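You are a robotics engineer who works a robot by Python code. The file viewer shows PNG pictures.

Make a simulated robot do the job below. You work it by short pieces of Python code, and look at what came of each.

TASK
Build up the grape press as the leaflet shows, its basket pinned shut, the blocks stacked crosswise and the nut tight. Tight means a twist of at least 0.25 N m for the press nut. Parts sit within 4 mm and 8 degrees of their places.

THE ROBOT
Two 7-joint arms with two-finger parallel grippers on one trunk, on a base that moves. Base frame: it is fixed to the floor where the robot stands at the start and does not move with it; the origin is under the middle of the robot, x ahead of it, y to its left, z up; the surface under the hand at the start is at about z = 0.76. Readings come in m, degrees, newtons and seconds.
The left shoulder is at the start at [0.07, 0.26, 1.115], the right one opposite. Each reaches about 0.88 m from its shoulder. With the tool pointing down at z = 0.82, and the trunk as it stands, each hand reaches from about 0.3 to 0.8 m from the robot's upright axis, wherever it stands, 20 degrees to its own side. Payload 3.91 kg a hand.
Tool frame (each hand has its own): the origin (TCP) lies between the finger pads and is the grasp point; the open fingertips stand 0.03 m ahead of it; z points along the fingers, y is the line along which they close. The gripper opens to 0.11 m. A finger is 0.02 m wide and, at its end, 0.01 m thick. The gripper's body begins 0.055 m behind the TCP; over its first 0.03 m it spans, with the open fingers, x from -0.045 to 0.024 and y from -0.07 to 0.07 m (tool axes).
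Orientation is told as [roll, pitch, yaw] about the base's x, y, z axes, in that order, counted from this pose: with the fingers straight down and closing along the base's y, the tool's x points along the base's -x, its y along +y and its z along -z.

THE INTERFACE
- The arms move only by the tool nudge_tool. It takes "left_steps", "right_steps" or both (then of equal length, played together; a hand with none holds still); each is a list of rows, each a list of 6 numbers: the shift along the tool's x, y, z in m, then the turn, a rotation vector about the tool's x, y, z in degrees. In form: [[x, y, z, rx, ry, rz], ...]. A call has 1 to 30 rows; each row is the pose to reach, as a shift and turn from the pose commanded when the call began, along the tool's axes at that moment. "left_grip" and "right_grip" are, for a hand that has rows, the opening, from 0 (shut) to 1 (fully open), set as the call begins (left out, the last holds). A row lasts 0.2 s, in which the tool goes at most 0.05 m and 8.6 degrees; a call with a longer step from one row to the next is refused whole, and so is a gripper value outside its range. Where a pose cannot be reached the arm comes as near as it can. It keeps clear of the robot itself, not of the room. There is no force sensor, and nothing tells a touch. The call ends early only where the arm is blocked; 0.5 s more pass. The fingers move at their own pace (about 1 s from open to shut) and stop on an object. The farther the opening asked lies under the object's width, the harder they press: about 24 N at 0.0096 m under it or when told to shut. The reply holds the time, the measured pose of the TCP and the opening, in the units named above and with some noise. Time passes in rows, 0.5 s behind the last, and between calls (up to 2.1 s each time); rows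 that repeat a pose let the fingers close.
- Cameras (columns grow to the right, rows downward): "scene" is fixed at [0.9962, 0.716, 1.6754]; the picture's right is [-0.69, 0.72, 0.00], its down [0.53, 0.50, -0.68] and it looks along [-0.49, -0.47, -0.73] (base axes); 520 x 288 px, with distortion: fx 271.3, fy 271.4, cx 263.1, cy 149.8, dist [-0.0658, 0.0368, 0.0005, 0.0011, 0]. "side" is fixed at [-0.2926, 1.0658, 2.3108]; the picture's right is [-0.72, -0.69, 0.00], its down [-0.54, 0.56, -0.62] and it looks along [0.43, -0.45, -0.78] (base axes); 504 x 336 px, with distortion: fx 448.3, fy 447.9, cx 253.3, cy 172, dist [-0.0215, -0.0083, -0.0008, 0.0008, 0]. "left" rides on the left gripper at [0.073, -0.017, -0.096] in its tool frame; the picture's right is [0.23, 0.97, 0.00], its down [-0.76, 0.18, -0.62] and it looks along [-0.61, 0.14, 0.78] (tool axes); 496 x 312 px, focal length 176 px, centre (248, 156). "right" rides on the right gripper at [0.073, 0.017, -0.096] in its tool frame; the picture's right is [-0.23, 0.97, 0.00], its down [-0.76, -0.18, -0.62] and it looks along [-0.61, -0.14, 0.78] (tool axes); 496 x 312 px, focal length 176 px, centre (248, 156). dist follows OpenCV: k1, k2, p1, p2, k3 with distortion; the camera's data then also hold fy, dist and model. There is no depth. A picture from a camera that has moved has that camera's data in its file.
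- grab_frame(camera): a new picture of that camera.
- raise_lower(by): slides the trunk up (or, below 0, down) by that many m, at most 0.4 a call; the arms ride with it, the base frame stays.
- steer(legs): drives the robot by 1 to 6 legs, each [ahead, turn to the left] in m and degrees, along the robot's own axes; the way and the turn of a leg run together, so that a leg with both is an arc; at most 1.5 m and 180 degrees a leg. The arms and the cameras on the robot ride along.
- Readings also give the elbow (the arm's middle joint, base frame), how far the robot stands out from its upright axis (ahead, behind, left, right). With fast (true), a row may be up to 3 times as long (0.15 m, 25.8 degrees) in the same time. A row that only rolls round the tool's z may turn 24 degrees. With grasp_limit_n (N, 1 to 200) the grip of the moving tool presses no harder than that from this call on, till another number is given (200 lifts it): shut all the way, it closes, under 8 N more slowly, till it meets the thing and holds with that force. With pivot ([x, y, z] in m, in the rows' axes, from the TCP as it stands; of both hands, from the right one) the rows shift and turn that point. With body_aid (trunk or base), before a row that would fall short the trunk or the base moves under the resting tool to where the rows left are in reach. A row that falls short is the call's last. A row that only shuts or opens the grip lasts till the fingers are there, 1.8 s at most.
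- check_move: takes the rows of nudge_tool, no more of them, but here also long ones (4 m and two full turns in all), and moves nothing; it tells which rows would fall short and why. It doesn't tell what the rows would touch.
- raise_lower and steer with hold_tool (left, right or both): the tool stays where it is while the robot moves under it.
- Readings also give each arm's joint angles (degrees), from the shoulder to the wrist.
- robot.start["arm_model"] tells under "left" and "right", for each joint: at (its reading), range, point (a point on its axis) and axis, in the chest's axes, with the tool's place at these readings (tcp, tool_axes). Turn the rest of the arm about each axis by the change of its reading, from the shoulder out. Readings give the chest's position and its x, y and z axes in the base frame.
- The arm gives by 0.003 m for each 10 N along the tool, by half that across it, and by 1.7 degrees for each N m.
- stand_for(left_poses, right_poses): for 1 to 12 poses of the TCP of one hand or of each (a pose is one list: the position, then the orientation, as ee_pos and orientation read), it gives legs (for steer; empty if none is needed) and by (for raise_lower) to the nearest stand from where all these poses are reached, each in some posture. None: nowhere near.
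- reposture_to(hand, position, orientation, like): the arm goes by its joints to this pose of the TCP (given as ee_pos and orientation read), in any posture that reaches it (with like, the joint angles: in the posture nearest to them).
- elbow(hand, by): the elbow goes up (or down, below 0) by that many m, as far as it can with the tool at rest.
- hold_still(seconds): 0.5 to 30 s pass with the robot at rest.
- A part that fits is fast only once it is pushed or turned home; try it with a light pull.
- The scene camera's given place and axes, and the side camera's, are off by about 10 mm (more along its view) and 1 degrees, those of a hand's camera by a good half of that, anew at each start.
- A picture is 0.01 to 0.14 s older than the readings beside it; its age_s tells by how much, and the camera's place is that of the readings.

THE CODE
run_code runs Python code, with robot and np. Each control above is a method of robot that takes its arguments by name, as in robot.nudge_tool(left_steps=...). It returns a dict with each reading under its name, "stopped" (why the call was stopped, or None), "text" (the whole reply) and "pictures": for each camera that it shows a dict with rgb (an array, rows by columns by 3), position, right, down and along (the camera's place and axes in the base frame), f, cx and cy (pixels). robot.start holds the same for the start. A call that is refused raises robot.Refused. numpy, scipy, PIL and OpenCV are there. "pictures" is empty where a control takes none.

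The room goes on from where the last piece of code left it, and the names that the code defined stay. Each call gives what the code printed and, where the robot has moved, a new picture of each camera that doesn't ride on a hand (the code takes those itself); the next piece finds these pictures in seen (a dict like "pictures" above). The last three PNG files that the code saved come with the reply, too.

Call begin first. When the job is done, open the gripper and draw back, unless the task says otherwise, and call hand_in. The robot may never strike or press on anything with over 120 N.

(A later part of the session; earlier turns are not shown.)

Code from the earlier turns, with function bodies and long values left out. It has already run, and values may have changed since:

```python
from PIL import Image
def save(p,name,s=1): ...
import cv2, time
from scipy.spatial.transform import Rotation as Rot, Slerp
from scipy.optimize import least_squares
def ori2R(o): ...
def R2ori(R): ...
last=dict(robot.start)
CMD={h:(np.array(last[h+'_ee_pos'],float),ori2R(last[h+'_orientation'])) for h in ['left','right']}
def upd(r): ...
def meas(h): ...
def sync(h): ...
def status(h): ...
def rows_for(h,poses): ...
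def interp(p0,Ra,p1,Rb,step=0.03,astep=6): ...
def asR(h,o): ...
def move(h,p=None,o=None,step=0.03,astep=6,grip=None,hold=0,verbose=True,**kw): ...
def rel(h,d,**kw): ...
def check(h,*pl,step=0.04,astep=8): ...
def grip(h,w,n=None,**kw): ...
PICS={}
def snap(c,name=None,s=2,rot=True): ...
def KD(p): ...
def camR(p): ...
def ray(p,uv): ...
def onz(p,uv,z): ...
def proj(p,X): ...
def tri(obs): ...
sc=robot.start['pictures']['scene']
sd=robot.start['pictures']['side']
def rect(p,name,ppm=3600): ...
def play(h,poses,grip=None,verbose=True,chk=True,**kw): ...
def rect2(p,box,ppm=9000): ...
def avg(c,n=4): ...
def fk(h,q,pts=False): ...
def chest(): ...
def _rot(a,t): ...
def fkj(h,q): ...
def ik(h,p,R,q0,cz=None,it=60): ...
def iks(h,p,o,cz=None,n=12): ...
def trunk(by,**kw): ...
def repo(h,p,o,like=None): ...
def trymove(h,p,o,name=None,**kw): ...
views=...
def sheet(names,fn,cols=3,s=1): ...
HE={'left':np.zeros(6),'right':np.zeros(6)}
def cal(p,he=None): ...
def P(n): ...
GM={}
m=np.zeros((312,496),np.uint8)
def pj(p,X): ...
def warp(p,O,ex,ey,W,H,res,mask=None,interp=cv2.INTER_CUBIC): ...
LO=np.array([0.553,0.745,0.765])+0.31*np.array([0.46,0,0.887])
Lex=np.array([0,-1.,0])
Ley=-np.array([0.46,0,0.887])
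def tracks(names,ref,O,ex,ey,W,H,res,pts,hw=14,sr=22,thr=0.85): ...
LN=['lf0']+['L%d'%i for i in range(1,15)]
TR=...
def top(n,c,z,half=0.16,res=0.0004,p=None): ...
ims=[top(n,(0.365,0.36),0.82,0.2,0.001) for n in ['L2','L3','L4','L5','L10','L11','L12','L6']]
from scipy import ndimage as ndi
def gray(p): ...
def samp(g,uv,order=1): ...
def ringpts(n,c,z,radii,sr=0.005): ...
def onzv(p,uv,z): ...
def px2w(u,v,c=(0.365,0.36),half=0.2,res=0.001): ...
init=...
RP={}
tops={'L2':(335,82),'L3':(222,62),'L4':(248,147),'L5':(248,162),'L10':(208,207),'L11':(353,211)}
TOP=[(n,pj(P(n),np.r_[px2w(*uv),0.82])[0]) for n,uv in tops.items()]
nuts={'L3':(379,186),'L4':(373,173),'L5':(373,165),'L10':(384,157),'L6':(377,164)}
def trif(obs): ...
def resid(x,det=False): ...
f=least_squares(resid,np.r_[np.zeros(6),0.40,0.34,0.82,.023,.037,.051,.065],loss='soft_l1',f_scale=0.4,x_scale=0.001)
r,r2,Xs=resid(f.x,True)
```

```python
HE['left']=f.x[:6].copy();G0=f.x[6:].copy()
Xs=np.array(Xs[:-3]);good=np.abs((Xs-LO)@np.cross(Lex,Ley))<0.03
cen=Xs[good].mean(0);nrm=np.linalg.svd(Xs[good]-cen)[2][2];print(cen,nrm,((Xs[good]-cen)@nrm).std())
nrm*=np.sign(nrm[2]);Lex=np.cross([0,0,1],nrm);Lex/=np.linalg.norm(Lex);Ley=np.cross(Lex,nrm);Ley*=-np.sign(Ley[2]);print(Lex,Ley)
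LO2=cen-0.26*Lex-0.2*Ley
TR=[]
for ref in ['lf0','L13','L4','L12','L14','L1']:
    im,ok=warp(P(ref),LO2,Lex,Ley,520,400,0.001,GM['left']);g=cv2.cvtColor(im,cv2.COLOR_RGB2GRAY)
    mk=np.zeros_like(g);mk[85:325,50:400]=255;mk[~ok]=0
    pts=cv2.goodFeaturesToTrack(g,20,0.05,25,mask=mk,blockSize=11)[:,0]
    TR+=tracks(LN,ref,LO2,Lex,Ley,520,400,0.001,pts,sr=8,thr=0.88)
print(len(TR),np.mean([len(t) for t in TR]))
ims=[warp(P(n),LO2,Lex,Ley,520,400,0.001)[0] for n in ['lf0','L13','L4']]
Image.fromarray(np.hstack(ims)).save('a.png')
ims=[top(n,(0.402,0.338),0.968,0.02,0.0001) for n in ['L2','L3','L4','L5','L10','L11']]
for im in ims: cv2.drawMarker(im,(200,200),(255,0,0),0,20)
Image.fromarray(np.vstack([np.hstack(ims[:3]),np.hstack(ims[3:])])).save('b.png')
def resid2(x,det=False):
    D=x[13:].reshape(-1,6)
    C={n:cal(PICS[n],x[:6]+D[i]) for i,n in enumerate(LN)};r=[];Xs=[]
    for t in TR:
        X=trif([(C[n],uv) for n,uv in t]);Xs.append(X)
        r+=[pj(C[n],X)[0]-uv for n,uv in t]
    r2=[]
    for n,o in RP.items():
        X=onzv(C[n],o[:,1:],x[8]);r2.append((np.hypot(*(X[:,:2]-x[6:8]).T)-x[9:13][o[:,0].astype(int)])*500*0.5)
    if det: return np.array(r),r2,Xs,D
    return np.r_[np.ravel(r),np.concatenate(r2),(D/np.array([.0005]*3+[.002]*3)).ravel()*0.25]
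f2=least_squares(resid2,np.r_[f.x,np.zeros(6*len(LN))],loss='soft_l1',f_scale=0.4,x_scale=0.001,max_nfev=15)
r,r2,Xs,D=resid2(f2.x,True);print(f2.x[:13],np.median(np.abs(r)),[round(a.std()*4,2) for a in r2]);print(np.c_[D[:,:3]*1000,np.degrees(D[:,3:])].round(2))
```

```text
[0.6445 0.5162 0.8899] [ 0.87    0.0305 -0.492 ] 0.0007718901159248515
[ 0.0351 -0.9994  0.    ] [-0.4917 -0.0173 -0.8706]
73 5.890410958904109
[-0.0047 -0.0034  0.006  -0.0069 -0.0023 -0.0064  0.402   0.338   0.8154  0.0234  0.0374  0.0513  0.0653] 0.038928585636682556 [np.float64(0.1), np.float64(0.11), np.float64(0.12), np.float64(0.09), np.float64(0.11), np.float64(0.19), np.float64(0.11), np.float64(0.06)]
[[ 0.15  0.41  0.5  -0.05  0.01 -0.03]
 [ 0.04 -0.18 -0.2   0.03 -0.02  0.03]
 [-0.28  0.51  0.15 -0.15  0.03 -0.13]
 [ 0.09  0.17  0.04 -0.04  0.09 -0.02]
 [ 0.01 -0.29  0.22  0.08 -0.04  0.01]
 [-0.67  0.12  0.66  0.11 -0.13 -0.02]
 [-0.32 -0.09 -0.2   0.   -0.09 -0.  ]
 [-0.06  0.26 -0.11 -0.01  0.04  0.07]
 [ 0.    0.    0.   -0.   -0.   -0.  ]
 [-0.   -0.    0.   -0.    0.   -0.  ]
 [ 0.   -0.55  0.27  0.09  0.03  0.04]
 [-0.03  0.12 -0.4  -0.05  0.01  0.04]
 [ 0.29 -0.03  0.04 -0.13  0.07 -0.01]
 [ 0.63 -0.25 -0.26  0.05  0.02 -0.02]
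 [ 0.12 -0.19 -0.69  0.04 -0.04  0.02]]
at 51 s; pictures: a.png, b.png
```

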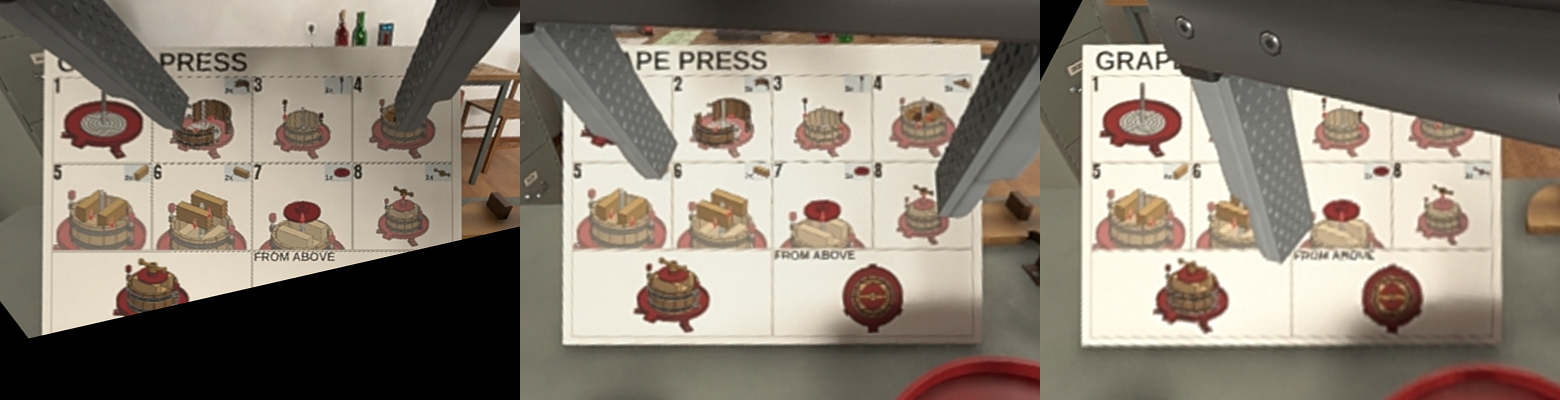

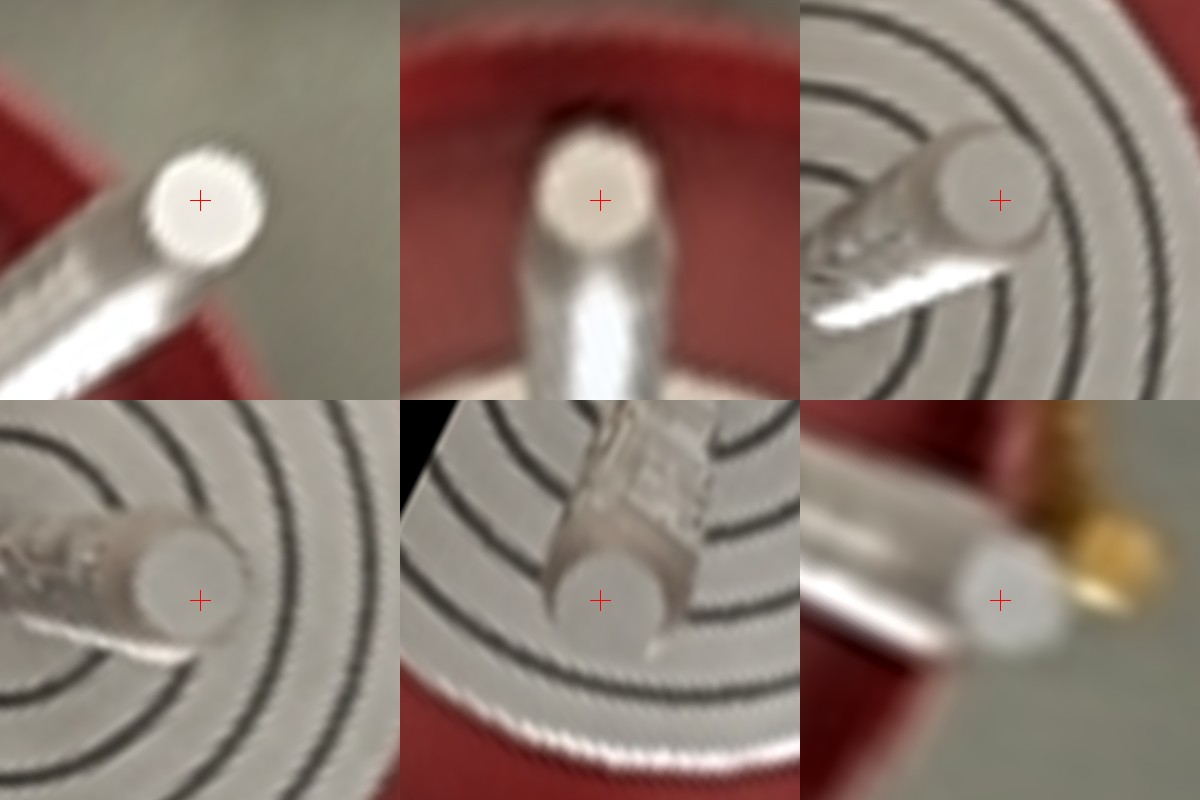

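```python
tp={'L2':(206,207),'L3':(198,187),'L4':(194,188),'L5':(188,186),'L10':(209,207),'L11':(210,195)}
TOP=[(n,pj(P(n),np.r_[px2w(*uv,c=(0.402,0.338),half=0.02,res=0.0001),0.968])[0]) for n,uv in tp.items()]
TR+= [TOP]*3
f2=least_squares(resid2,f2.x,loss='soft_l1',f_scale=0.4,x_scale=0.001,max_nfev=12)
r,r2,Xs,D=resid2(f2.x,True);print(f2.x[:13],Xs[-1],r[-6:]);print(np.c_[D[:,:3]*1000,np.degrees(D[:,3:])].std(0))
print(np.sqrt(np.diag(np.linalg.inv(f2.jac.T@f2.jac)))[:9]*0.25*1000)
HE['left']=f2.x[:6].copy()
DV={n:D[i] for i,n in enumerate(LN)}
def P(n): return cal(PICS[n],HE[PICS[n]['cam']]+DV.get(n,0)) if PICS[n]['cam'] in HE else PICS[n]
def zoom(n,box,s,pts=(),lines=(),fn=None,grid=0):
    p=P(n) if isinstance(n,str) else n
    x0,y0,x1,y1=box;M=np.array([[s,0,-x0*s],[0,s,-y0*s]],float)
    im=cv2.warpAffine(p['rgb'],M,(int((x1-x0)*s),int((y1-y0)*s)),flags=cv2.INTER_CUBIC)
    for X in pts:
        uv=(proj(p,X)[0]-[x0,y0])*s;cv2.drawMarker(im,tuple(int(round(a)) for a in uv),(0,255,255),0,9)
    for Ln in lines:
        uv=(proj(p,Ln)-[x0,y0])*s;cv2.polylines(im,[np.round(uv*8).astype(np.int32)],False,(0,255,255),1,cv2.LINE_AA,3)
    if grid:
        for x in range(int(np.ceil(x0/grid)*grid),int(x1),grid): cv2.line(im,(int((x-x0)*s),0),(int((x-x0)*s),8),(255,255,0));cv2.putText(im,str(x),(int((x-x0)*s)+2,20),0,0.4,(255,255,0))
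        for y in range(int(np.ceil(y0/grid)*grid),int(y1),grid): cv2.line(im,(0,int((y-y0)*s)),(8,int((y-y0)*s)),(255,255,0));cv2.putText(im,str(y),(10,int((y-y0)*s)+4),0,0.4,(255,255,0))
    if fn: Image.fromarray(im).save(fn)
    return im
def t2w(p,X): return p['tool'][0]+np.array(X)@p['tool'][1].T
def fingers(p):
    w=p['w']/2
    return [t2w(p,[[0.01,s*w,-0.03],[0.01,s*w,0.03],[-0.01,s*w,0.03],[-0.01,s*w,-0.03]]) for s in(-1,1)]
zoom('L3',(110,80,400,230),5,lines=fingers(PICS['L3']),fn='a.png');
```

```text
[-0.005  -0.0032  0.0059 -0.0069 -0.0014 -0.0062  0.402   0.338   0.8157  0.0233  0.0373  0.0513  0.0653] [0.4022 0.3381 0.97  ] [[ 0.089   0.1285]
 [ 0.1195 -0.0577]
 [-0.1499 -0.0126]
 [-0.0662  0.1002]
 [-0.0295 -0.0903]
 [ 0.0048  0.0036]]
[0.3339 0.4649 0.4171 0.066  0.0436 0.0451]
[0.3231 0.7406 0.7695 0.91   1.3557 1.2993 0.3635 0.3339 1.2334]
at 51 s; pictures: a.png
```

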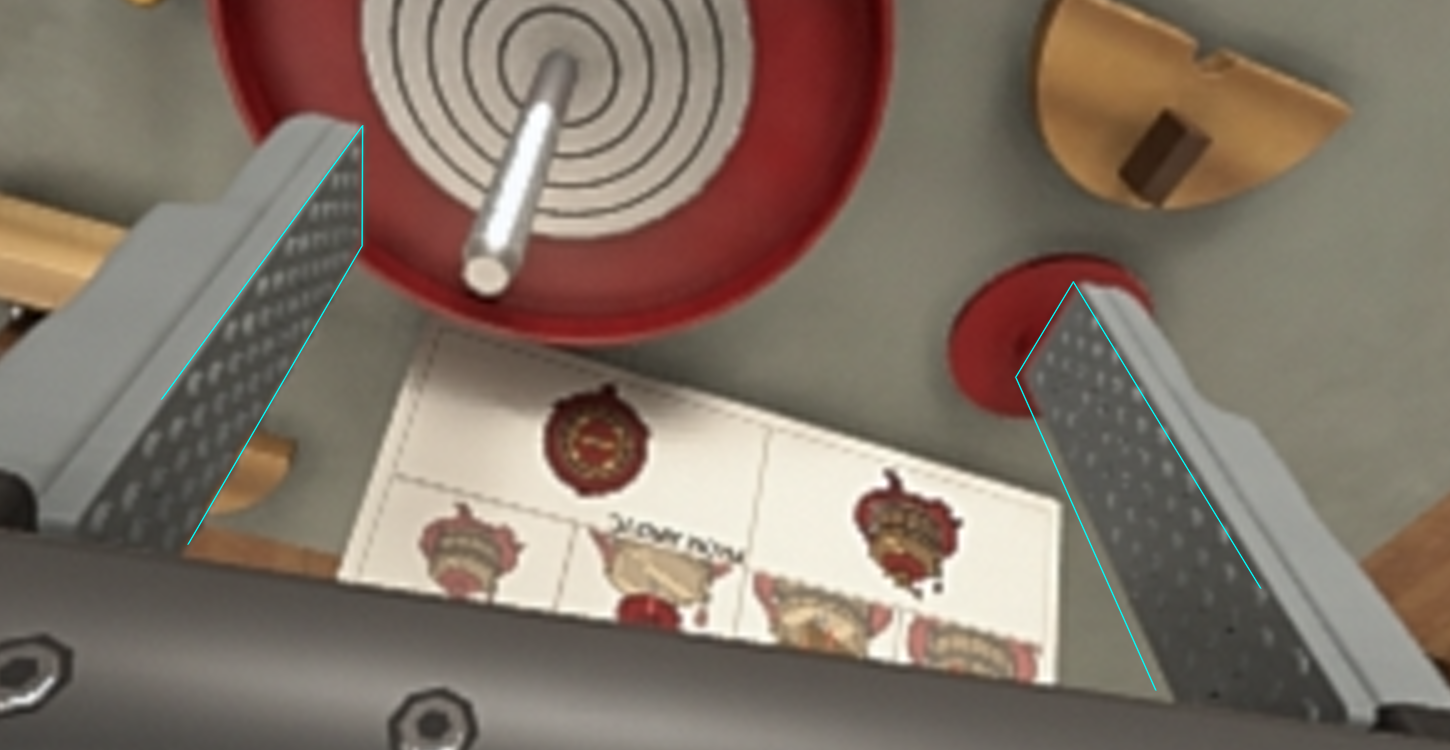

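```python
PC=np.array([0.402,0.338])
def hl(p,uv):
    o,d=ray(p,uv);return o[:2],d[:2]/np.linalg.norm(d[:2])
o1,d1=hl(sc,(520/3,200/3));o2,d2=hl(sd,(1065/3,220/3));t=np.linalg.solve(np.c_[d1,-d2],o2-o1);print('pillar',o1+t[0]*d1)
a=hl(sc,(468/3,200/3))[1];b=hl(sc,(572/3,200/3))[1];print('r',np.arccos(a@b)*t[0]/2)
for uv in [(430,480),(722,287),(1462,692)]: print(onz(sc,np.array(uv)/3,0.76))
def mosaic(n,fn,z=0.78,box=(0.2,0.8,-0.35,0.35),res=0.0005):
    im=warp(P(n),[box[1],box[3],z],[0,-1,0],[-1,0,0],int((box[3]-box[2])/res),int((box[1]-box[0])/res),res)[0]
    for x in np.arange(np.ceil(box[0]*20)/20,box[1],0.05):
        v=int((box[1]-x)/res);cv2.line(im,(0,v),(12,v),(255,255,0));cv2.putText(im,'%.2f'%x,(14,v+4),0,0.45,(255,255,0))
    for y in np.arange(np.ceil(box[2]*20)/20,box[3],0.05):
        u=int((box[3]-y)/res);cv2.line(im,(u,0),(u,12),(255,255,0));cv2.putText(im,'%.2f'%y,(u-15,26),0,0.45,(255,255,0))
    if fn: Image.fromarray(im).save(fn)
    return im
mosaic('L8','a.png');mosaic('L10','b.png')
status('right')
```

```text
pillar [ 0.4645 -0.3686]
r 0.07633997220285359
[ 0.7953 -0.2245  0.76  ]
[ 0.1578 -0.2609  0.76  ]
[0.1002 1.0047 0.76  ]
right t 51.4 pos [ 0.4298 -0.1568  1.4845] ori [0. 0. 0.] w 0.11 q [150.3, 17.8, -111.5, 99.0, -83.3, 55.8, 163.2] err mm [-0.9 -0.2  0.3] stop None
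at 51 s; pictures: a.png, b.png
```

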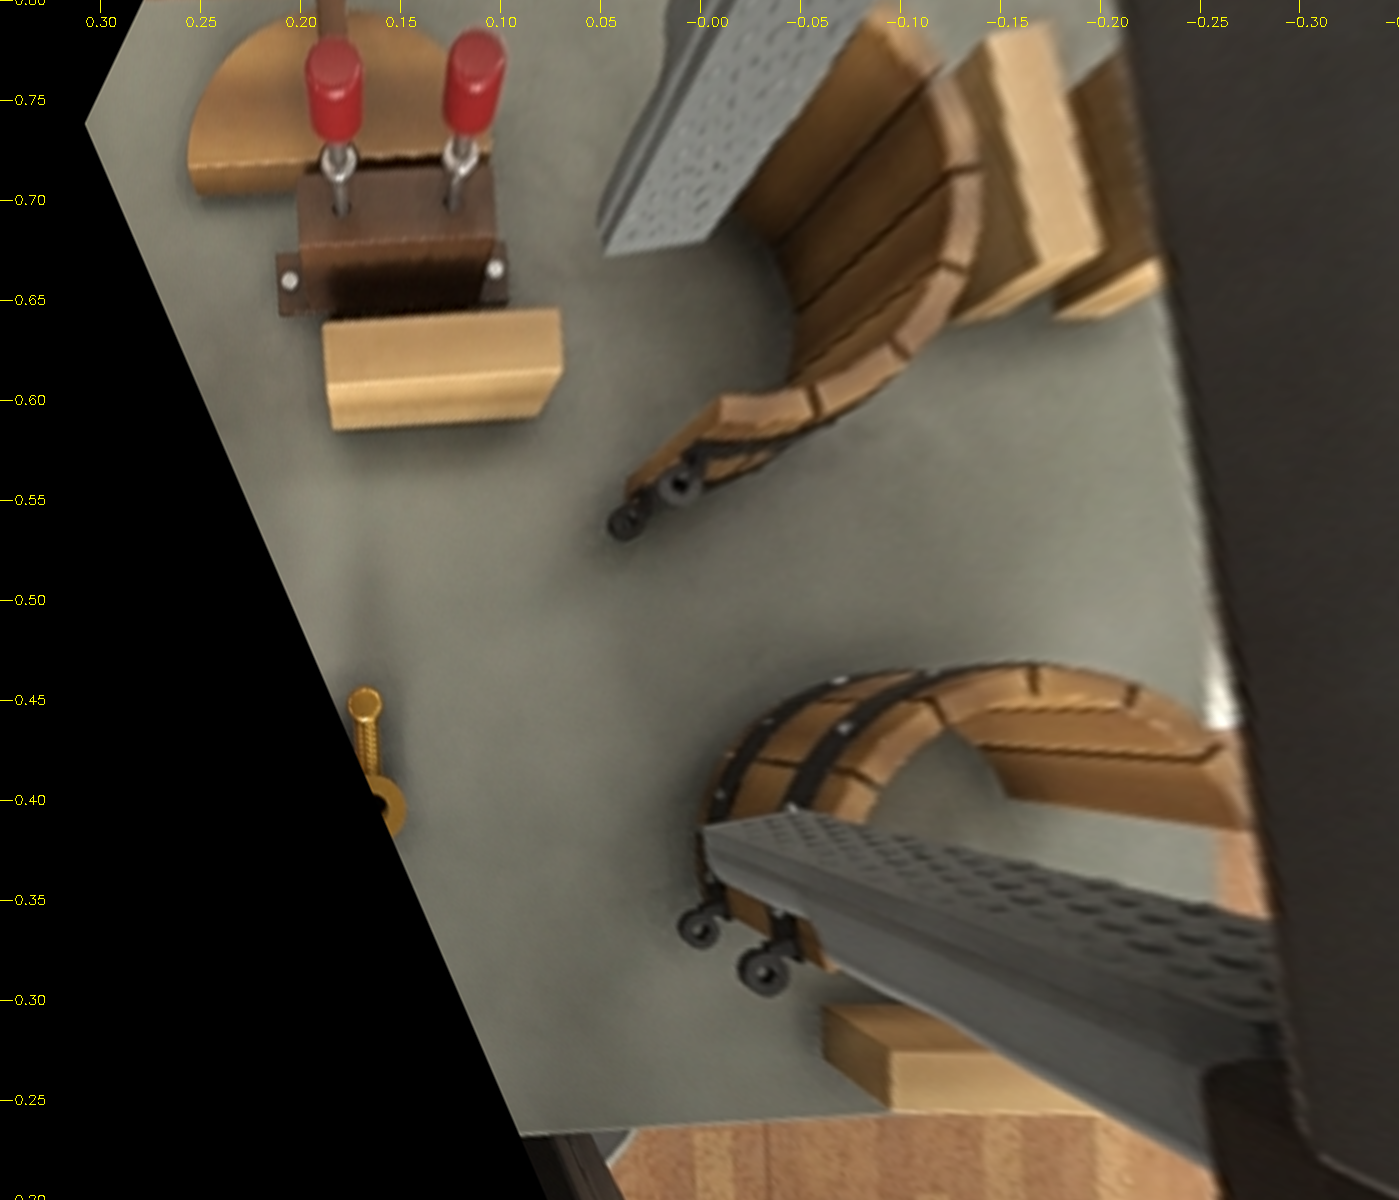

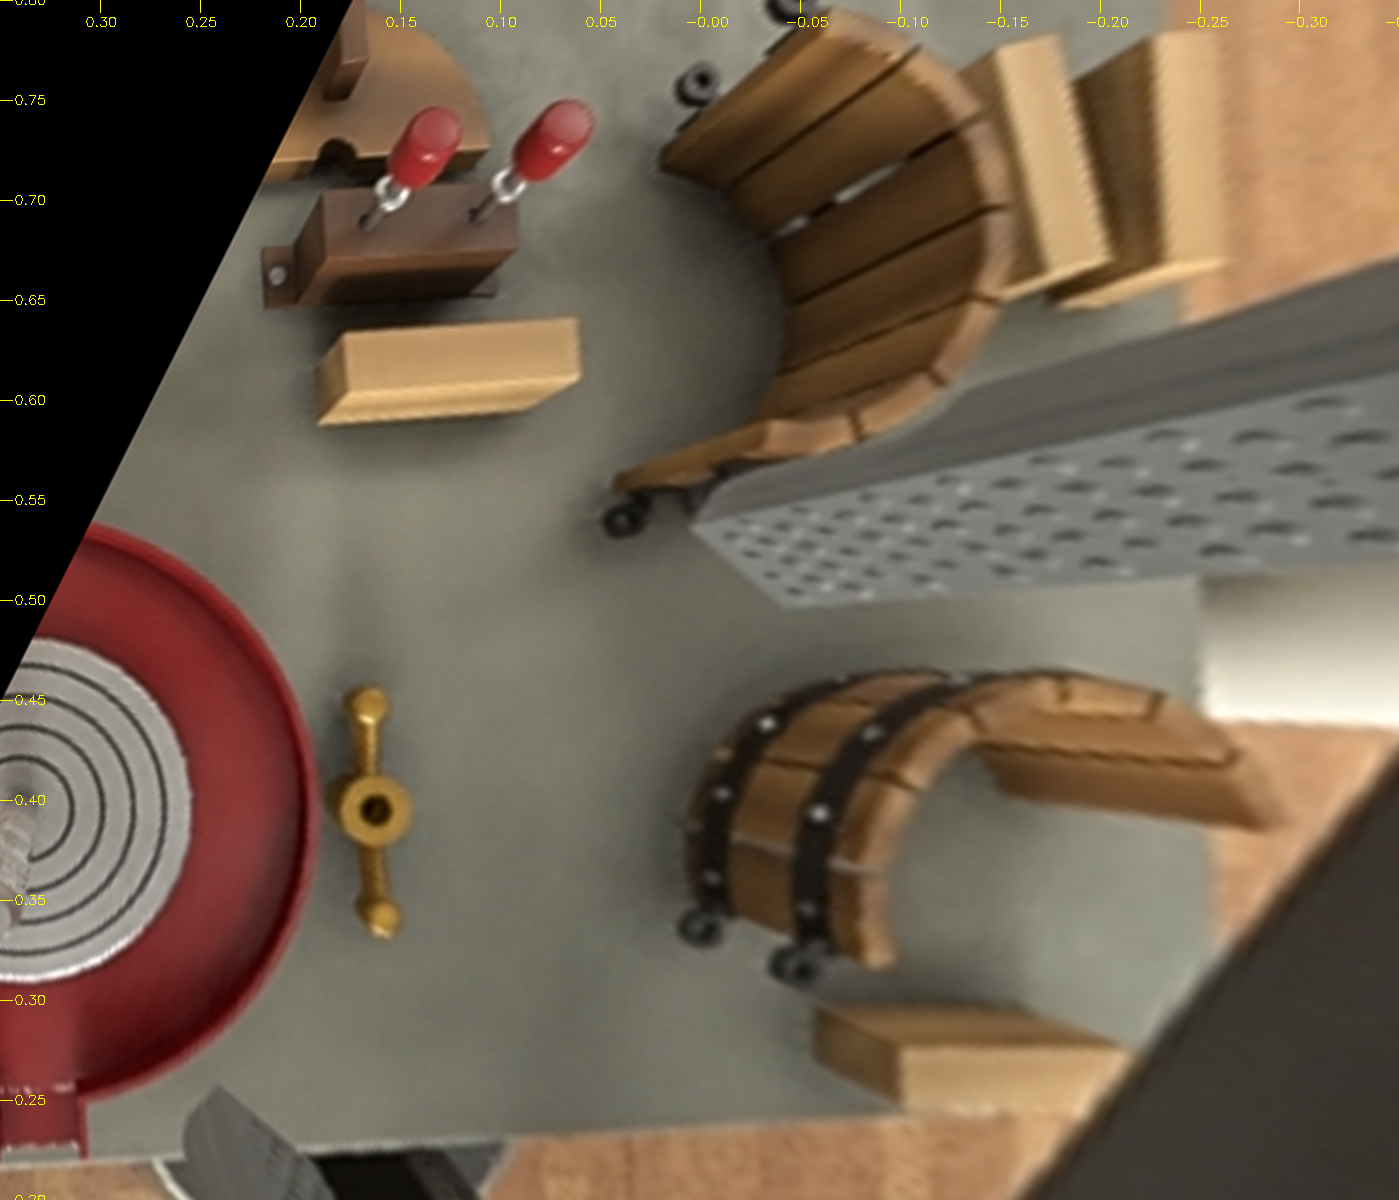

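```python
snap('right','R0',s=3)
zoom('L9',(200,130,400,230),6,fn='a.png',grid=10);zoom('L10',(200,130,400,230),6,fn='b.png',grid=10);
```

```text
at 51 s; pictures: R0.png, a.png, b.png
```

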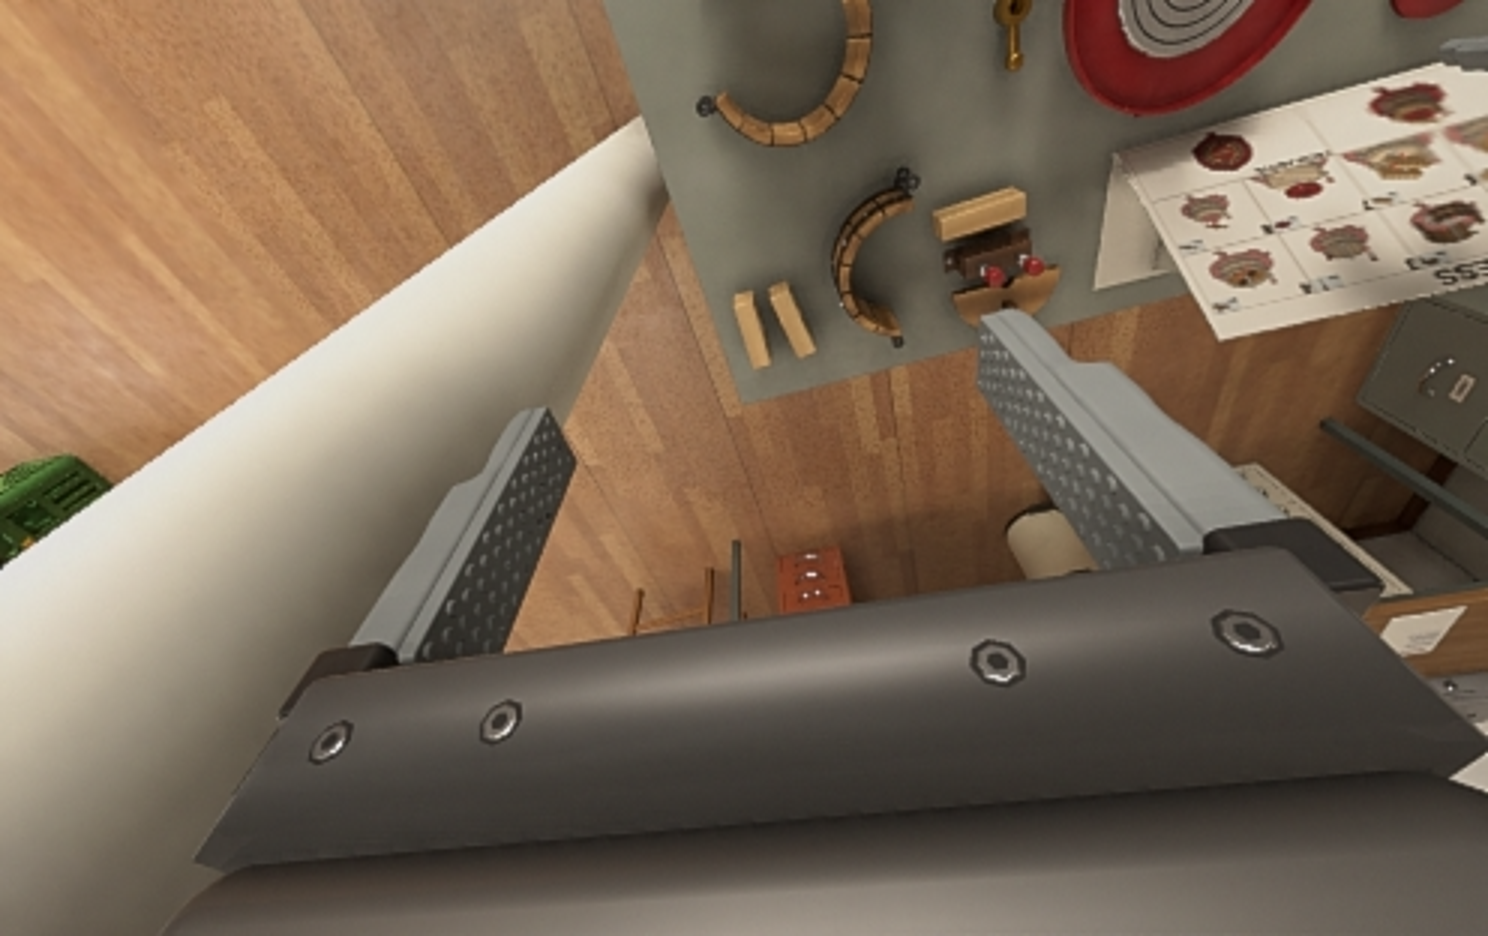

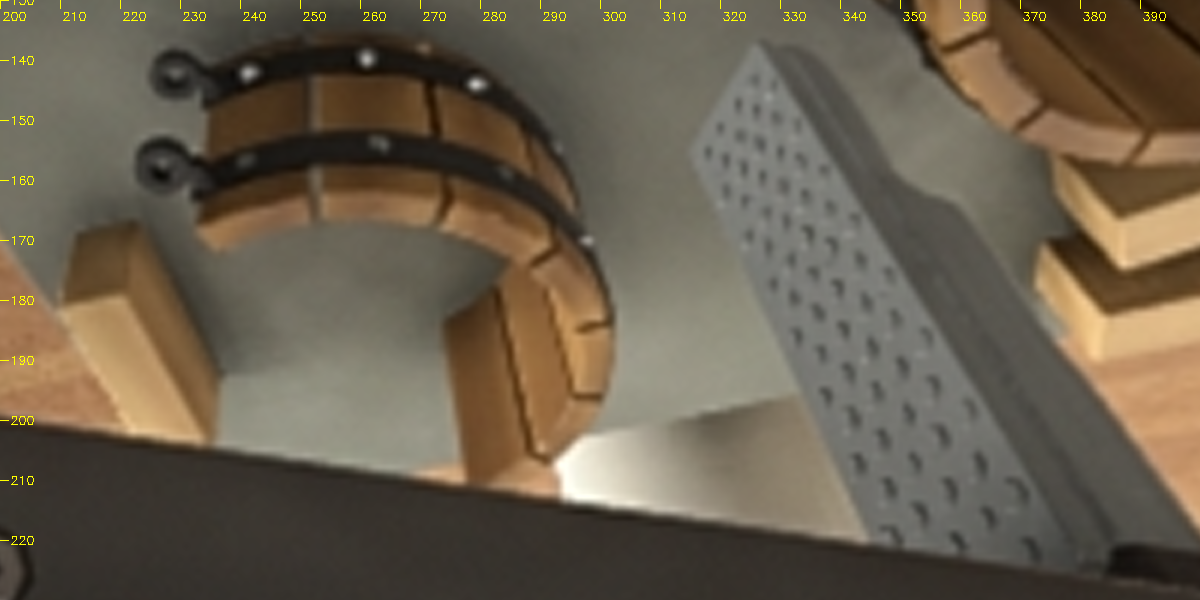

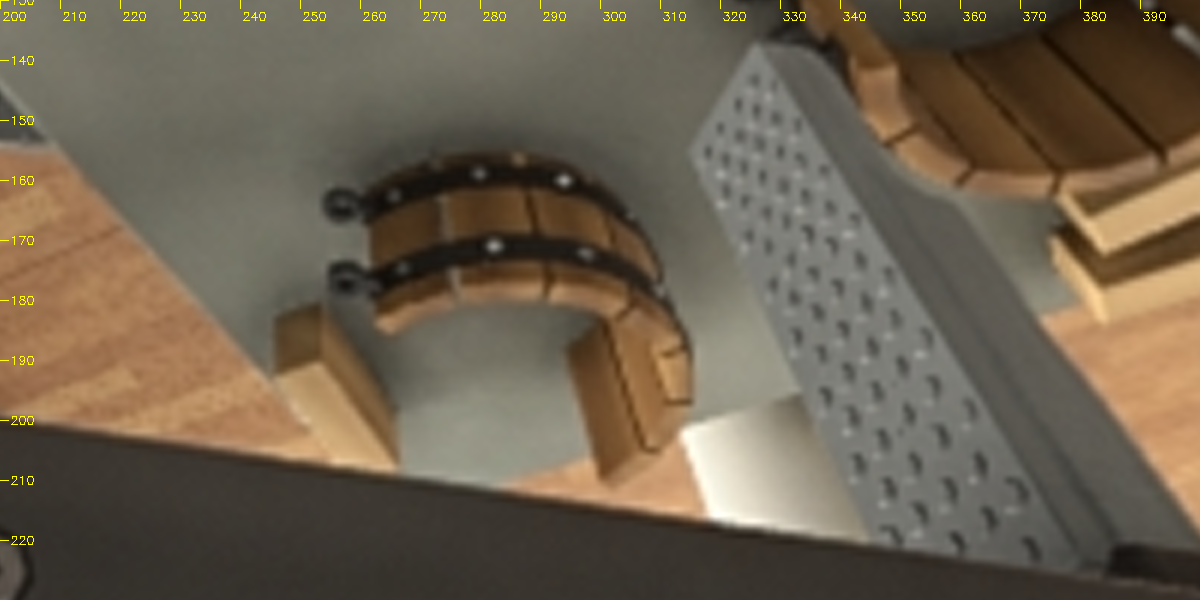

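```python
T=[(hl(P('R0'),(200/3,425/3)),1),(hl(P('R0'),(590/3,365/3)),-1),(hl(P('L10'),(316,210)),1),(hl(P('L9'),(293,210)),1),(hl(sd,(1010/3,220/3)),0)][:4]
def e(x): return [abs(np.cross(d,x[:2]-o))-x[2] for (o,d),s in T]
ff=least_squares(e,[0.5,-0.37,0.076]);print(ff.x,ff.fun)
PIL_=ff.x
def armpts(h,q=None):
    c,Rc=chest();p,R,J,Pp=fkj(h,last[h+'_joint angles'] if q is None else q);return np.r_[Pp[1:],[p]]@Rc.T+c
def pclear(h,q=None):
    A=armpts(h,q);S=np.concatenate([np.linspace(A[i],A[i+1],10) for i in range(len(A)-1)])
    return np.hypot(*(S[:,:2]-PIL_[:2]).T).min()-PIL_[2]
print(pclear('right'))
move('right',[0.40,-0.05,1.42]);print(pclear('right'),last['right_elbow'])
move('right',[0.40,0.0,1.30]);print(pclear('right'),last['right_elbow'])
```

```text
[ 0.5144 -0.4105  0.0803] [ 0.0001 -0.      0.0004 -0.0004]
0.17237589623345395
Traceback (most recent call last):
  File "code17", line 12, in <module>
    move('right',[0.40,-0.05,1.42]);print(pclear('right'),last['right_elbow'])
    ~~~~^^^^^^^^^^^^^^^^^^^^^^^^^^^
  File "code2", line 51, in move
    return play(h,poses,grip,verbose,**kw)
  File "code4", line 16, in play
    raise RuntimeError('CHECK: '+c['text'])
RuntimeError: CHECK: right hand would fall short: row 2, 3, 4, 5 (row 2: joint 5, 7 at its end (1 is at the shoulder); short by 0.009 m and 0.0 degrees; another posture of the arm reaches the last pose; with body_aid the robot looks for a place from which the rows are in reach)
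at 51 s; pictures: scene, side
```

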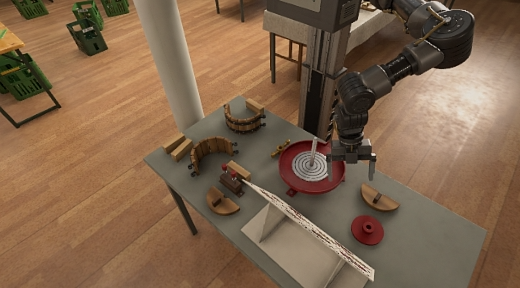

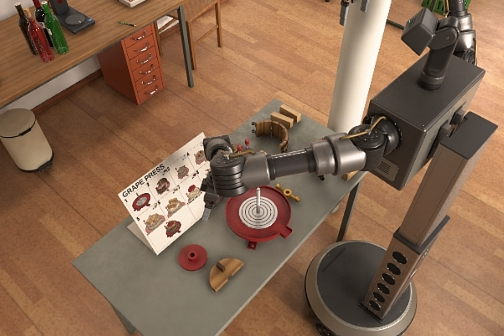

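```python
move('right',[0.43,-0.12,1.38],[0,0,45]);print(pclear('right'),last['right_elbow'])
move('right',[0.42,-0.08,1.22],[0,0,45]);print(pclear('right'),last['right_elbow'])
views=[([0.40,-0.08,1.08],[0,0,20]),([0.36,-0.08,1.0],[0,0,45]),([0.40,-0.10,1.0],[0,0,100]),([0.42,0.05,1.05],[0,0,90])]
for i,(p,o) in enumerate(views):
    if pclear('right')<0.11: break
    trymove('right',p,o,'R%d'%(i+1));print(pclear('right'),last['right_elbow'])
sheet(['R%d'%i for i in range(1,5)],'a.png',2,1.5)
```

```text
right t 53.5 pos [ 0.4287 -0.1204  1.3818] ori [-0.2  0.1 45.1] w 0.11 q [142.7, 16.8, -113.4, 113.2, -63.4, 43.4, 141.2] err mm [-1.3 -0.4  1.8] stop None
0.14010936144867797 [0.3022, -0.3426, 1.6827]
right t 55.4 pos [ 0.4181 -0.0805  1.2215] ori [-0.2  0.1 45. ] w 0.11 q [124.2, 9.5, -115.8, 120.9, -56.6, 19.5, 154.5] err mm [-1.9 -0.5  1.5] stop None
0.0905251812551318 [0.389, -0.2949, 1.5973]
Traceback (most recent call last):
  File "code18", line 8, in <module>
    sheet(['R%d'%i for i in range(1,5)],'a.png',2,1.5)
    ~~~~~^^^^^^^^^^^^^^^^^^^^^^^^^^^^^^^^^^^^^^^^^^^^^
  File "code10", line 17, in sheet
    im=np.vstack([np.hstack(ims[i:i+cols]) for i in range(0,len(ims),cols)])
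ValueError: need at least one array to concatenate
at 55 s; pictures: scene, side
```

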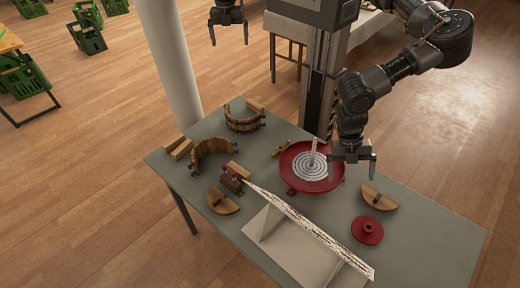

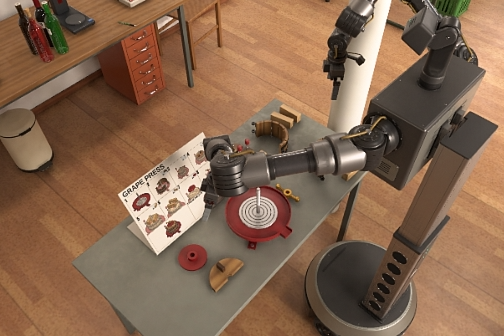

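```python
def steer(legs,**kw):
    r=robot.steer(legs=legs,**kw);upd(r)
    for h in CMD: sync(h)
    print('base',last['robot x, y, heading'],last['chest position'],r['stopped'])
move('left',[0.47,0.52,1.08],[0,0,0])
steer([[0,20]])
print(pclear('right'))
trymove('left',[0.35,0.42,1.08],[0,0,0],'M1')
trymove('left',[0.40,0.38,1.06],[0,0,-20],'M2')
trymove('left',[0.45,0.42,1.08],[0,0,-100],'M3')
ims=[top(n,PC,0.8157,0.1,0.0004) for n in ['M1','M2','M3']]
for im in ims: cv2.drawMarker(im,(250,250),(255,0,0),0,20);cv2.circle(im,(250,250),int(0.0653/0.0004),(255,0,0))
Image.fromarray(np.hstack(ims)).save('b.png')
def grate(n,c=None,z=0.8157):
    c=PC.copy() if c is None else np.array(c);rad=np.array([0.0233,0.0373,0.0513,0.0653])
    for it in range(3):
        o=ringpts(n,c,z,rad);X=onzv(P(n),o[:,1:],z);k=o[:,0].astype(int)
        f=least_squares(lambda x:np.hypot(*(X[:,:2]-x[:2]).T)-x[2]*rad[k],np.r_[c,1],loss='soft_l1',f_scale=0.0003);c=f.x[:2]
    RP[n]=o[np.abs(f.fun)<0.0008]
    return f.x,len(o),np.median(np.abs(f.fun))
for n in ['M1','M2','M3']: print(n,grate(n))
```

```text
left t 57.2 pos [0.4707 0.5206 1.0798] ori [-0.1 -0.1  0.1] w 0.1102 q [98.8, 65.1, -114.3, 93.4, -73.5, 2.8, 117.9] err mm [ 0.7  0.6 -0.2] stop None
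base [0.0005, 0.0019, 20.1] [-0.0003, 0.0011, 1.3974] None
0.19185988100867413
left t 61.7 pos [0.3487 0.4197 1.0802] ori [ 0.1 -0.1  0. ] w 0.1102 q [96.8, 39.1, -112.5, 113.1, -71.2, -2.4, 142.5] err mm [-1.3 -0.3  0.2] stop None
left t 63.1 pos [0.3998 0.3794 1.0605] ori [ -0.2   0.1 -20.1] w 0.1102 q [94.1, 28.8, -113.5, 102.6, -68.2, -0.9, 122.7] err mm [-0.2 -0.6  0.5] stop None
left t 66.3 pos [0.4508 0.42   1.0801] ori [  -0.1   -0.1 -100. ] w 0.1102 q [102.0, 24.5, -125.1, 90.0, -59.9, 11.0, 35.0] err mm [0.8 0.  0.1] stop None
M1 (array([0.4025, 0.3373, 0.9998]), 217, np.float64(6.841066763896286e-05))
M2 (array([0.4017, 0.3375, 0.9982]), 218, np.float64(7.445565098038523e-05))
M3 (array([0.4016, 0.3385, 1.0005]), 218, np.float64(8.335675440703655e-05))
at 66 s; pictures: scene, side, b.png
```

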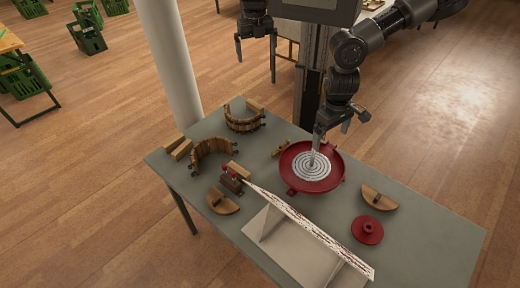

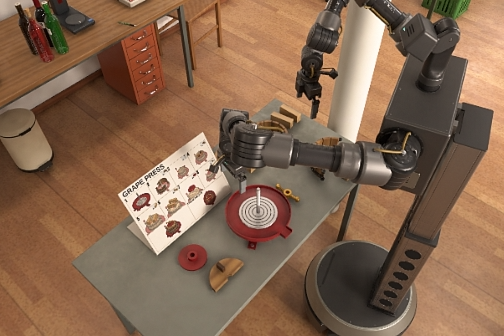

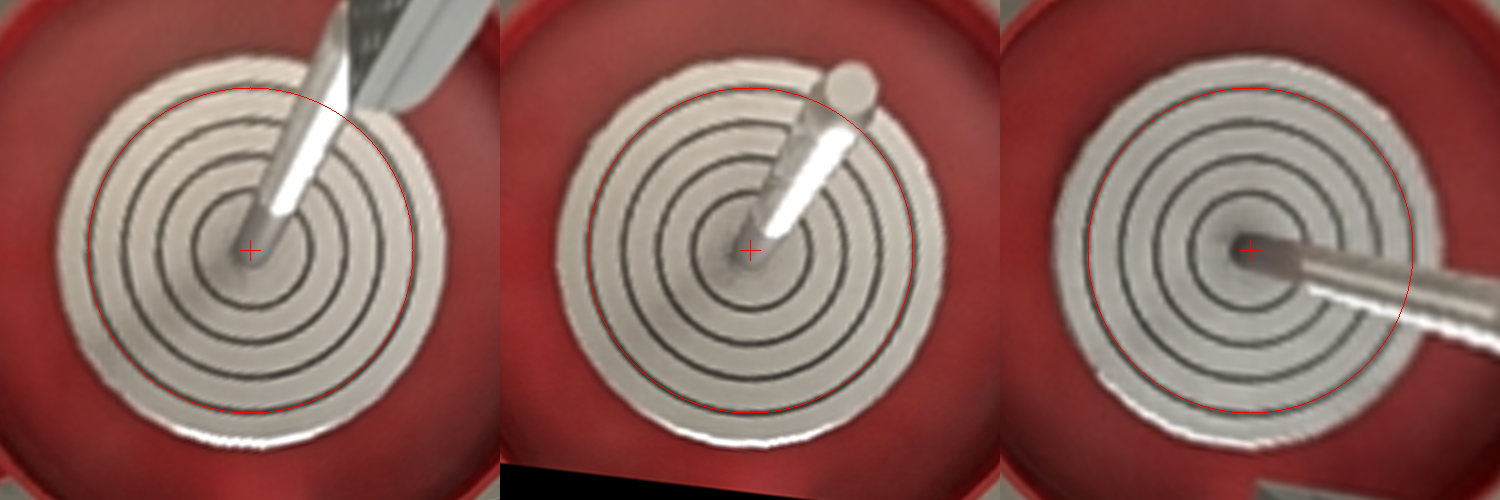

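```python
move('left',[0.33,0.60,1.08],[0,0,-20])
views=[([0.44,0.10,1.08],[0,0,80]),([0.42,0.22,1.06],[0,0,80]),([0.48,0.22,1.04],[0,-10,130]),([0.50,0.2,1.04],[0,-20,40]),([0.55,0.12,0.98],[0,0,20]),([0.56,0.0,0.96],[0,0,0]),([0.60,-0.08,0.96],[0,0,-10]),
([0.58,-0.03,0.96],[0,0,70]),([0.50,-0.06,0.96],[0,0,120]),([0.44,-0.06,0.96],[0,0,170]),([0.42,-0.02,0.96],[0,0,-140])]
for i,(p,o) in enumerate(views):
    if pclear('right')<0.10: break
    trymove('right',p,o,'R%d'%(i+1));print(round(pclear('right'),3))
sheet(['R%d'%i for i in range(1,12)],'a.png',3)
```

```text
left t 69.7 pos [0.3306 0.6004 1.0799] ori [  0.   -0.4 -19.9] w 0.1102 q [101.9, 52.9, -122.5, 92.3, -66.4, 6.3, 88.7] err mm [ 0.6  0.4 -0.1] stop None
right t 71.5 pos [0.4403 0.1    1.0803] ori [-0.2  0.1 79.9] w 0.11 q [106.1, 1.1, -126.7, 107.8, -51.2, 5.3, 133.2] err mm [0.3 0.  0.3] stop None
0.231
right t 73.1 pos [0.4194 0.2198 1.061 ] ori [-0.2  0.2 79.9] w 0.11 q [99.5, -14.3, -121.5, 84.0, -57.3, 12.6, 129.5] err mm [-0.6 -0.2  1. ] stop None
0.285
right t 75.4 pos [0.4807 0.2199 1.0403] ori [ -0.1  -9.9 129.9] w 0.11 q [95.1, -7.9, -127.1, 75.4, -44.7, 17.5, 68.8] err mm [ 0.7 -0.1  0.3] stop None
0.265
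right t 79.1 pos [0.5007 0.2    1.0409] ori [ -0.1 -20.1  39.9] w 0.11 q [86.7, 0.0, -111.4, 88.3, -60.8, -21.4, 156.9] err mm [0.7 0.  0.9] stop None
0.237
right t 80.7 pos [0.5482 0.1192 0.9812] ori [ 0.   0.2 20. ] w 0.11 q [80.1, 3.9, -110.1, 66.9, -67.1, -1.0, 154.7] err mm [-1.8 -0.8  1.2] stop None
0.221
right t 82.6 pos [ 0.56   -0.0009  0.9617] ori [ 0.  -0.1  0.3] w 0.11 q [78.5, 22.0, -109.5, 84.2, -65.3, -8.3, 171.9] err mm [ 0.  -0.9  1.7] stop None
0.122
STOPPED stopped in row 4 (right hand): the arm was blocked; the commanded pose is now the measured one
t: 83.8
left_ee_pos: [0.3319, 0.5997, 1.0794]
left_orientation: [0.0, -0.4, -20.0]
left_gripper_width: 0.1102
left_joint angles: [99.0, 53.1, -120.3, 91.5, -66.3, 4.8, 87.9]
left_elbow: [0.1098, 0.6243, 1.4347]
right_ee_pos: [0.594, -0.0671, 0.9624]
right_orientation: [-0.1, 0.0, -8.5]
right_gripper_width: 0.11
right_joint angles: [76.3, 30.9, -105.1, 82.3, -66.6, -8.7, 169.7]
right_elbow: [0.5242, -0.2628, 1.3246]
right joints allow a turn about the tool's z of: [0.0, -360.0]
trunk travel left (down, up): [-0.923, 0.017]
robot x, y, heading: [0.0005, 0.0019, 20.1]
stands out: [0.605, 0.284, 0.627, 0.507]
chest position: [-0.0008, 0.0006, 1.4132]
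chest axes: [[0.9396, 0.3423, 0.0], [-0.3423,
R7 stopped
0.064
at 84 s; pictures: scene, side, a.png
```

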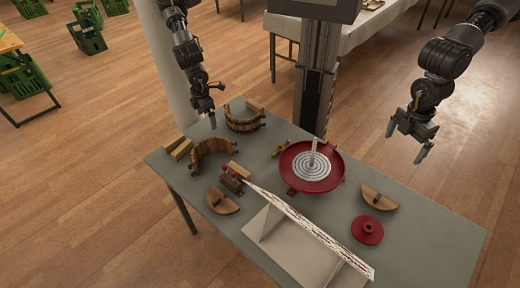

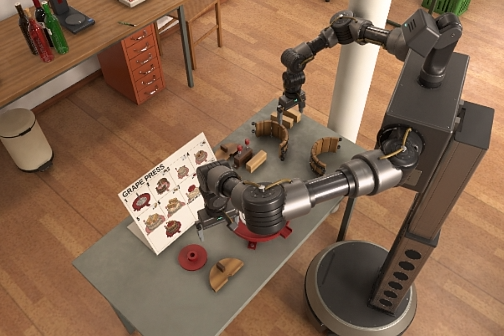

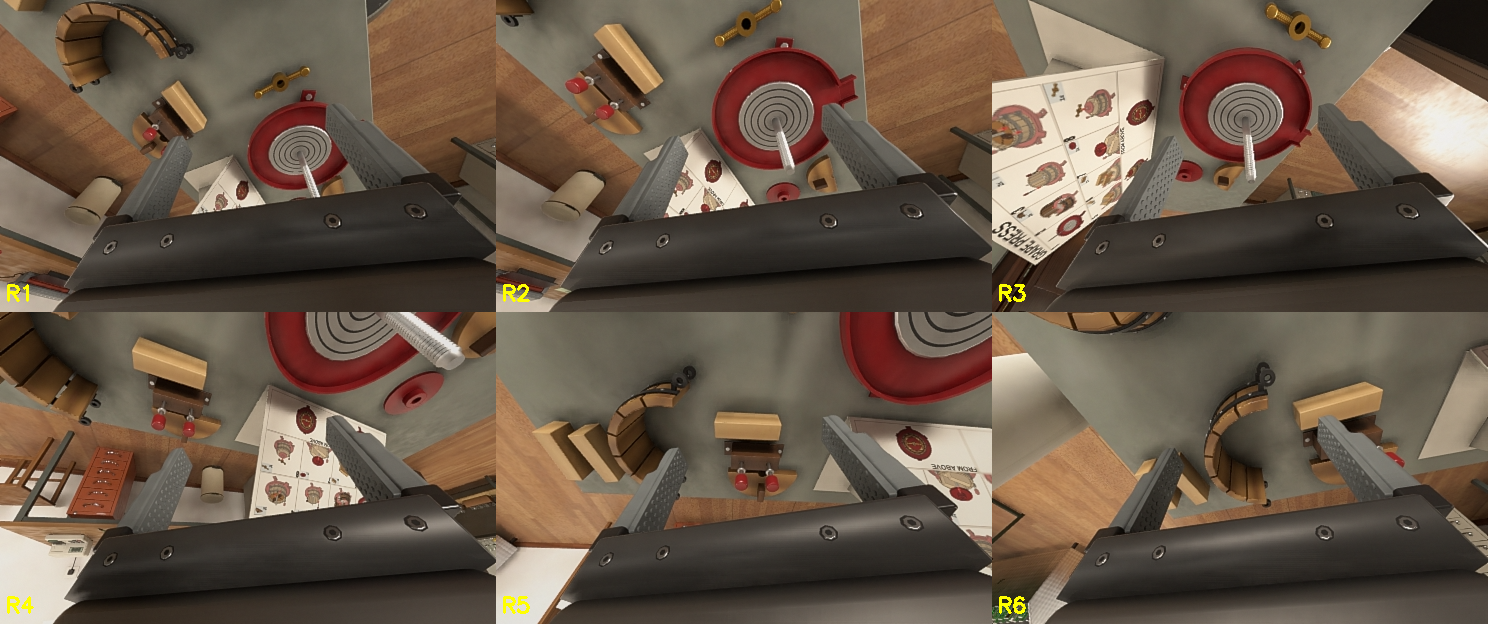

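```python
move('right',[0.565,-0.01,0.962],[0,0,0],step=0.015);print(pclear('right'))
move('right',[0.53,0.06,0.97],[0,0,30],step=0.02);print(pclear('right'),last['right_elbow'])
```

```text
right t 85.1 pos [ 0.5651 -0.0089  0.9622] ori [-0.1  0.  -0.1] w 0.11 q [75.8, 23.9, -104.4, 83.1, -68.5, -10.5, 168.9] err mm [0.1 1.1 0.2] stop None
0.11000264453870857
right t 86.6 pos [0.5293 0.0613 0.969 ] ori [-0.2  0.2 30.1] w 0.11 q [78.4, 13.7, -108.6, 82.3, -67.5, -8.4, 148.7] err mm [-0.7  1.3 -1. ] stop None
0.17057929759817486 [0.5191, -0.1537, 1.3284]
at 87 s; pictures: scene, side
```

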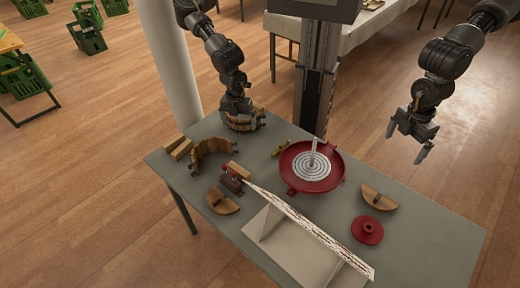

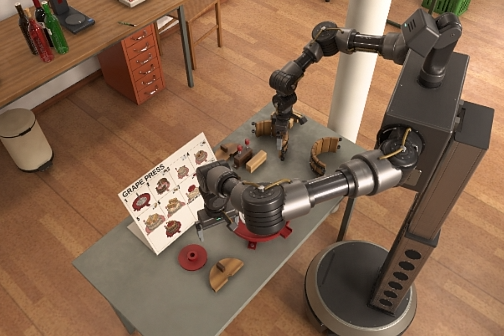

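```python
def predict(h,poses):
    c,Rc=chest();q=np.array(last[h+'_joint angles'],float);out=[]
    for p,R in poses:
        pl=Rc.T@(p-c);Rl=Rc.T@R
        for i in range(4):
            pp,RR,J,_=fkj(h,q);e=np.r_[pl-pp,Rot.from_matrix(Rl@RR.T).as_rotvec()]
            q=q+np.degrees(J.T@np.linalg.solve(J@J.T+1e-5*np.eye(6),e))
        out.append(q.copy())
    return out
_play=play
def play(h,poses,grip=None,verbose=True,**kw):
    c0=pclear(h);cs=[pclear(h,q) for q in predict(h,poses)]
    if min(cs)<min(0.125,c0-0.005): raise RuntimeError('PILLAR predicted %.3f'%min(cs))
    return _play(h,poses,grip,verbose,**kw)
RN=['R1','R2','R3','R4','R5']
ims=[top(n,PC,0.8157,0.1,0.0005) for n in RN[:3]]
for im in ims: cv2.drawMarker(im,(200,200),(255,0,0),0,20);cv2.circle(im,(200,200),int(0.0653/0.0005),(255,0,0))
Image.fromarray(np.hstack(ims)).save('b.png')
TR2=[]
for ref in ['lf0','L13','L4','L12','L14']:
    im,ok=warp(P(ref),LO2,Lex,Ley,520,400,0.001,GM['left']);g=cv2.cvtColor(im,cv2.COLOR_RGB2GRAY)
    mk=np.zeros_like(g);mk[85:335,50:450]=255;mk[~ok]=0
    pts=cv2.goodFeaturesToTrack(g,25,0.05,25,mask=mk,blockSize=11)[:,0]
    TR2+=tracks(LN+RN,ref,LO2,Lex,Ley,520,400,0.001,pts,sr=22,thr=0.85)
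print({n:sum(any(a==n for a,_ in t) for t in TR2) for n in RN})
```

```text
{'R1': 3, 'R2': 12, 'R3': 61, 'R4': 18, 'R5': 18}
at 87 s; pictures: b.png
```

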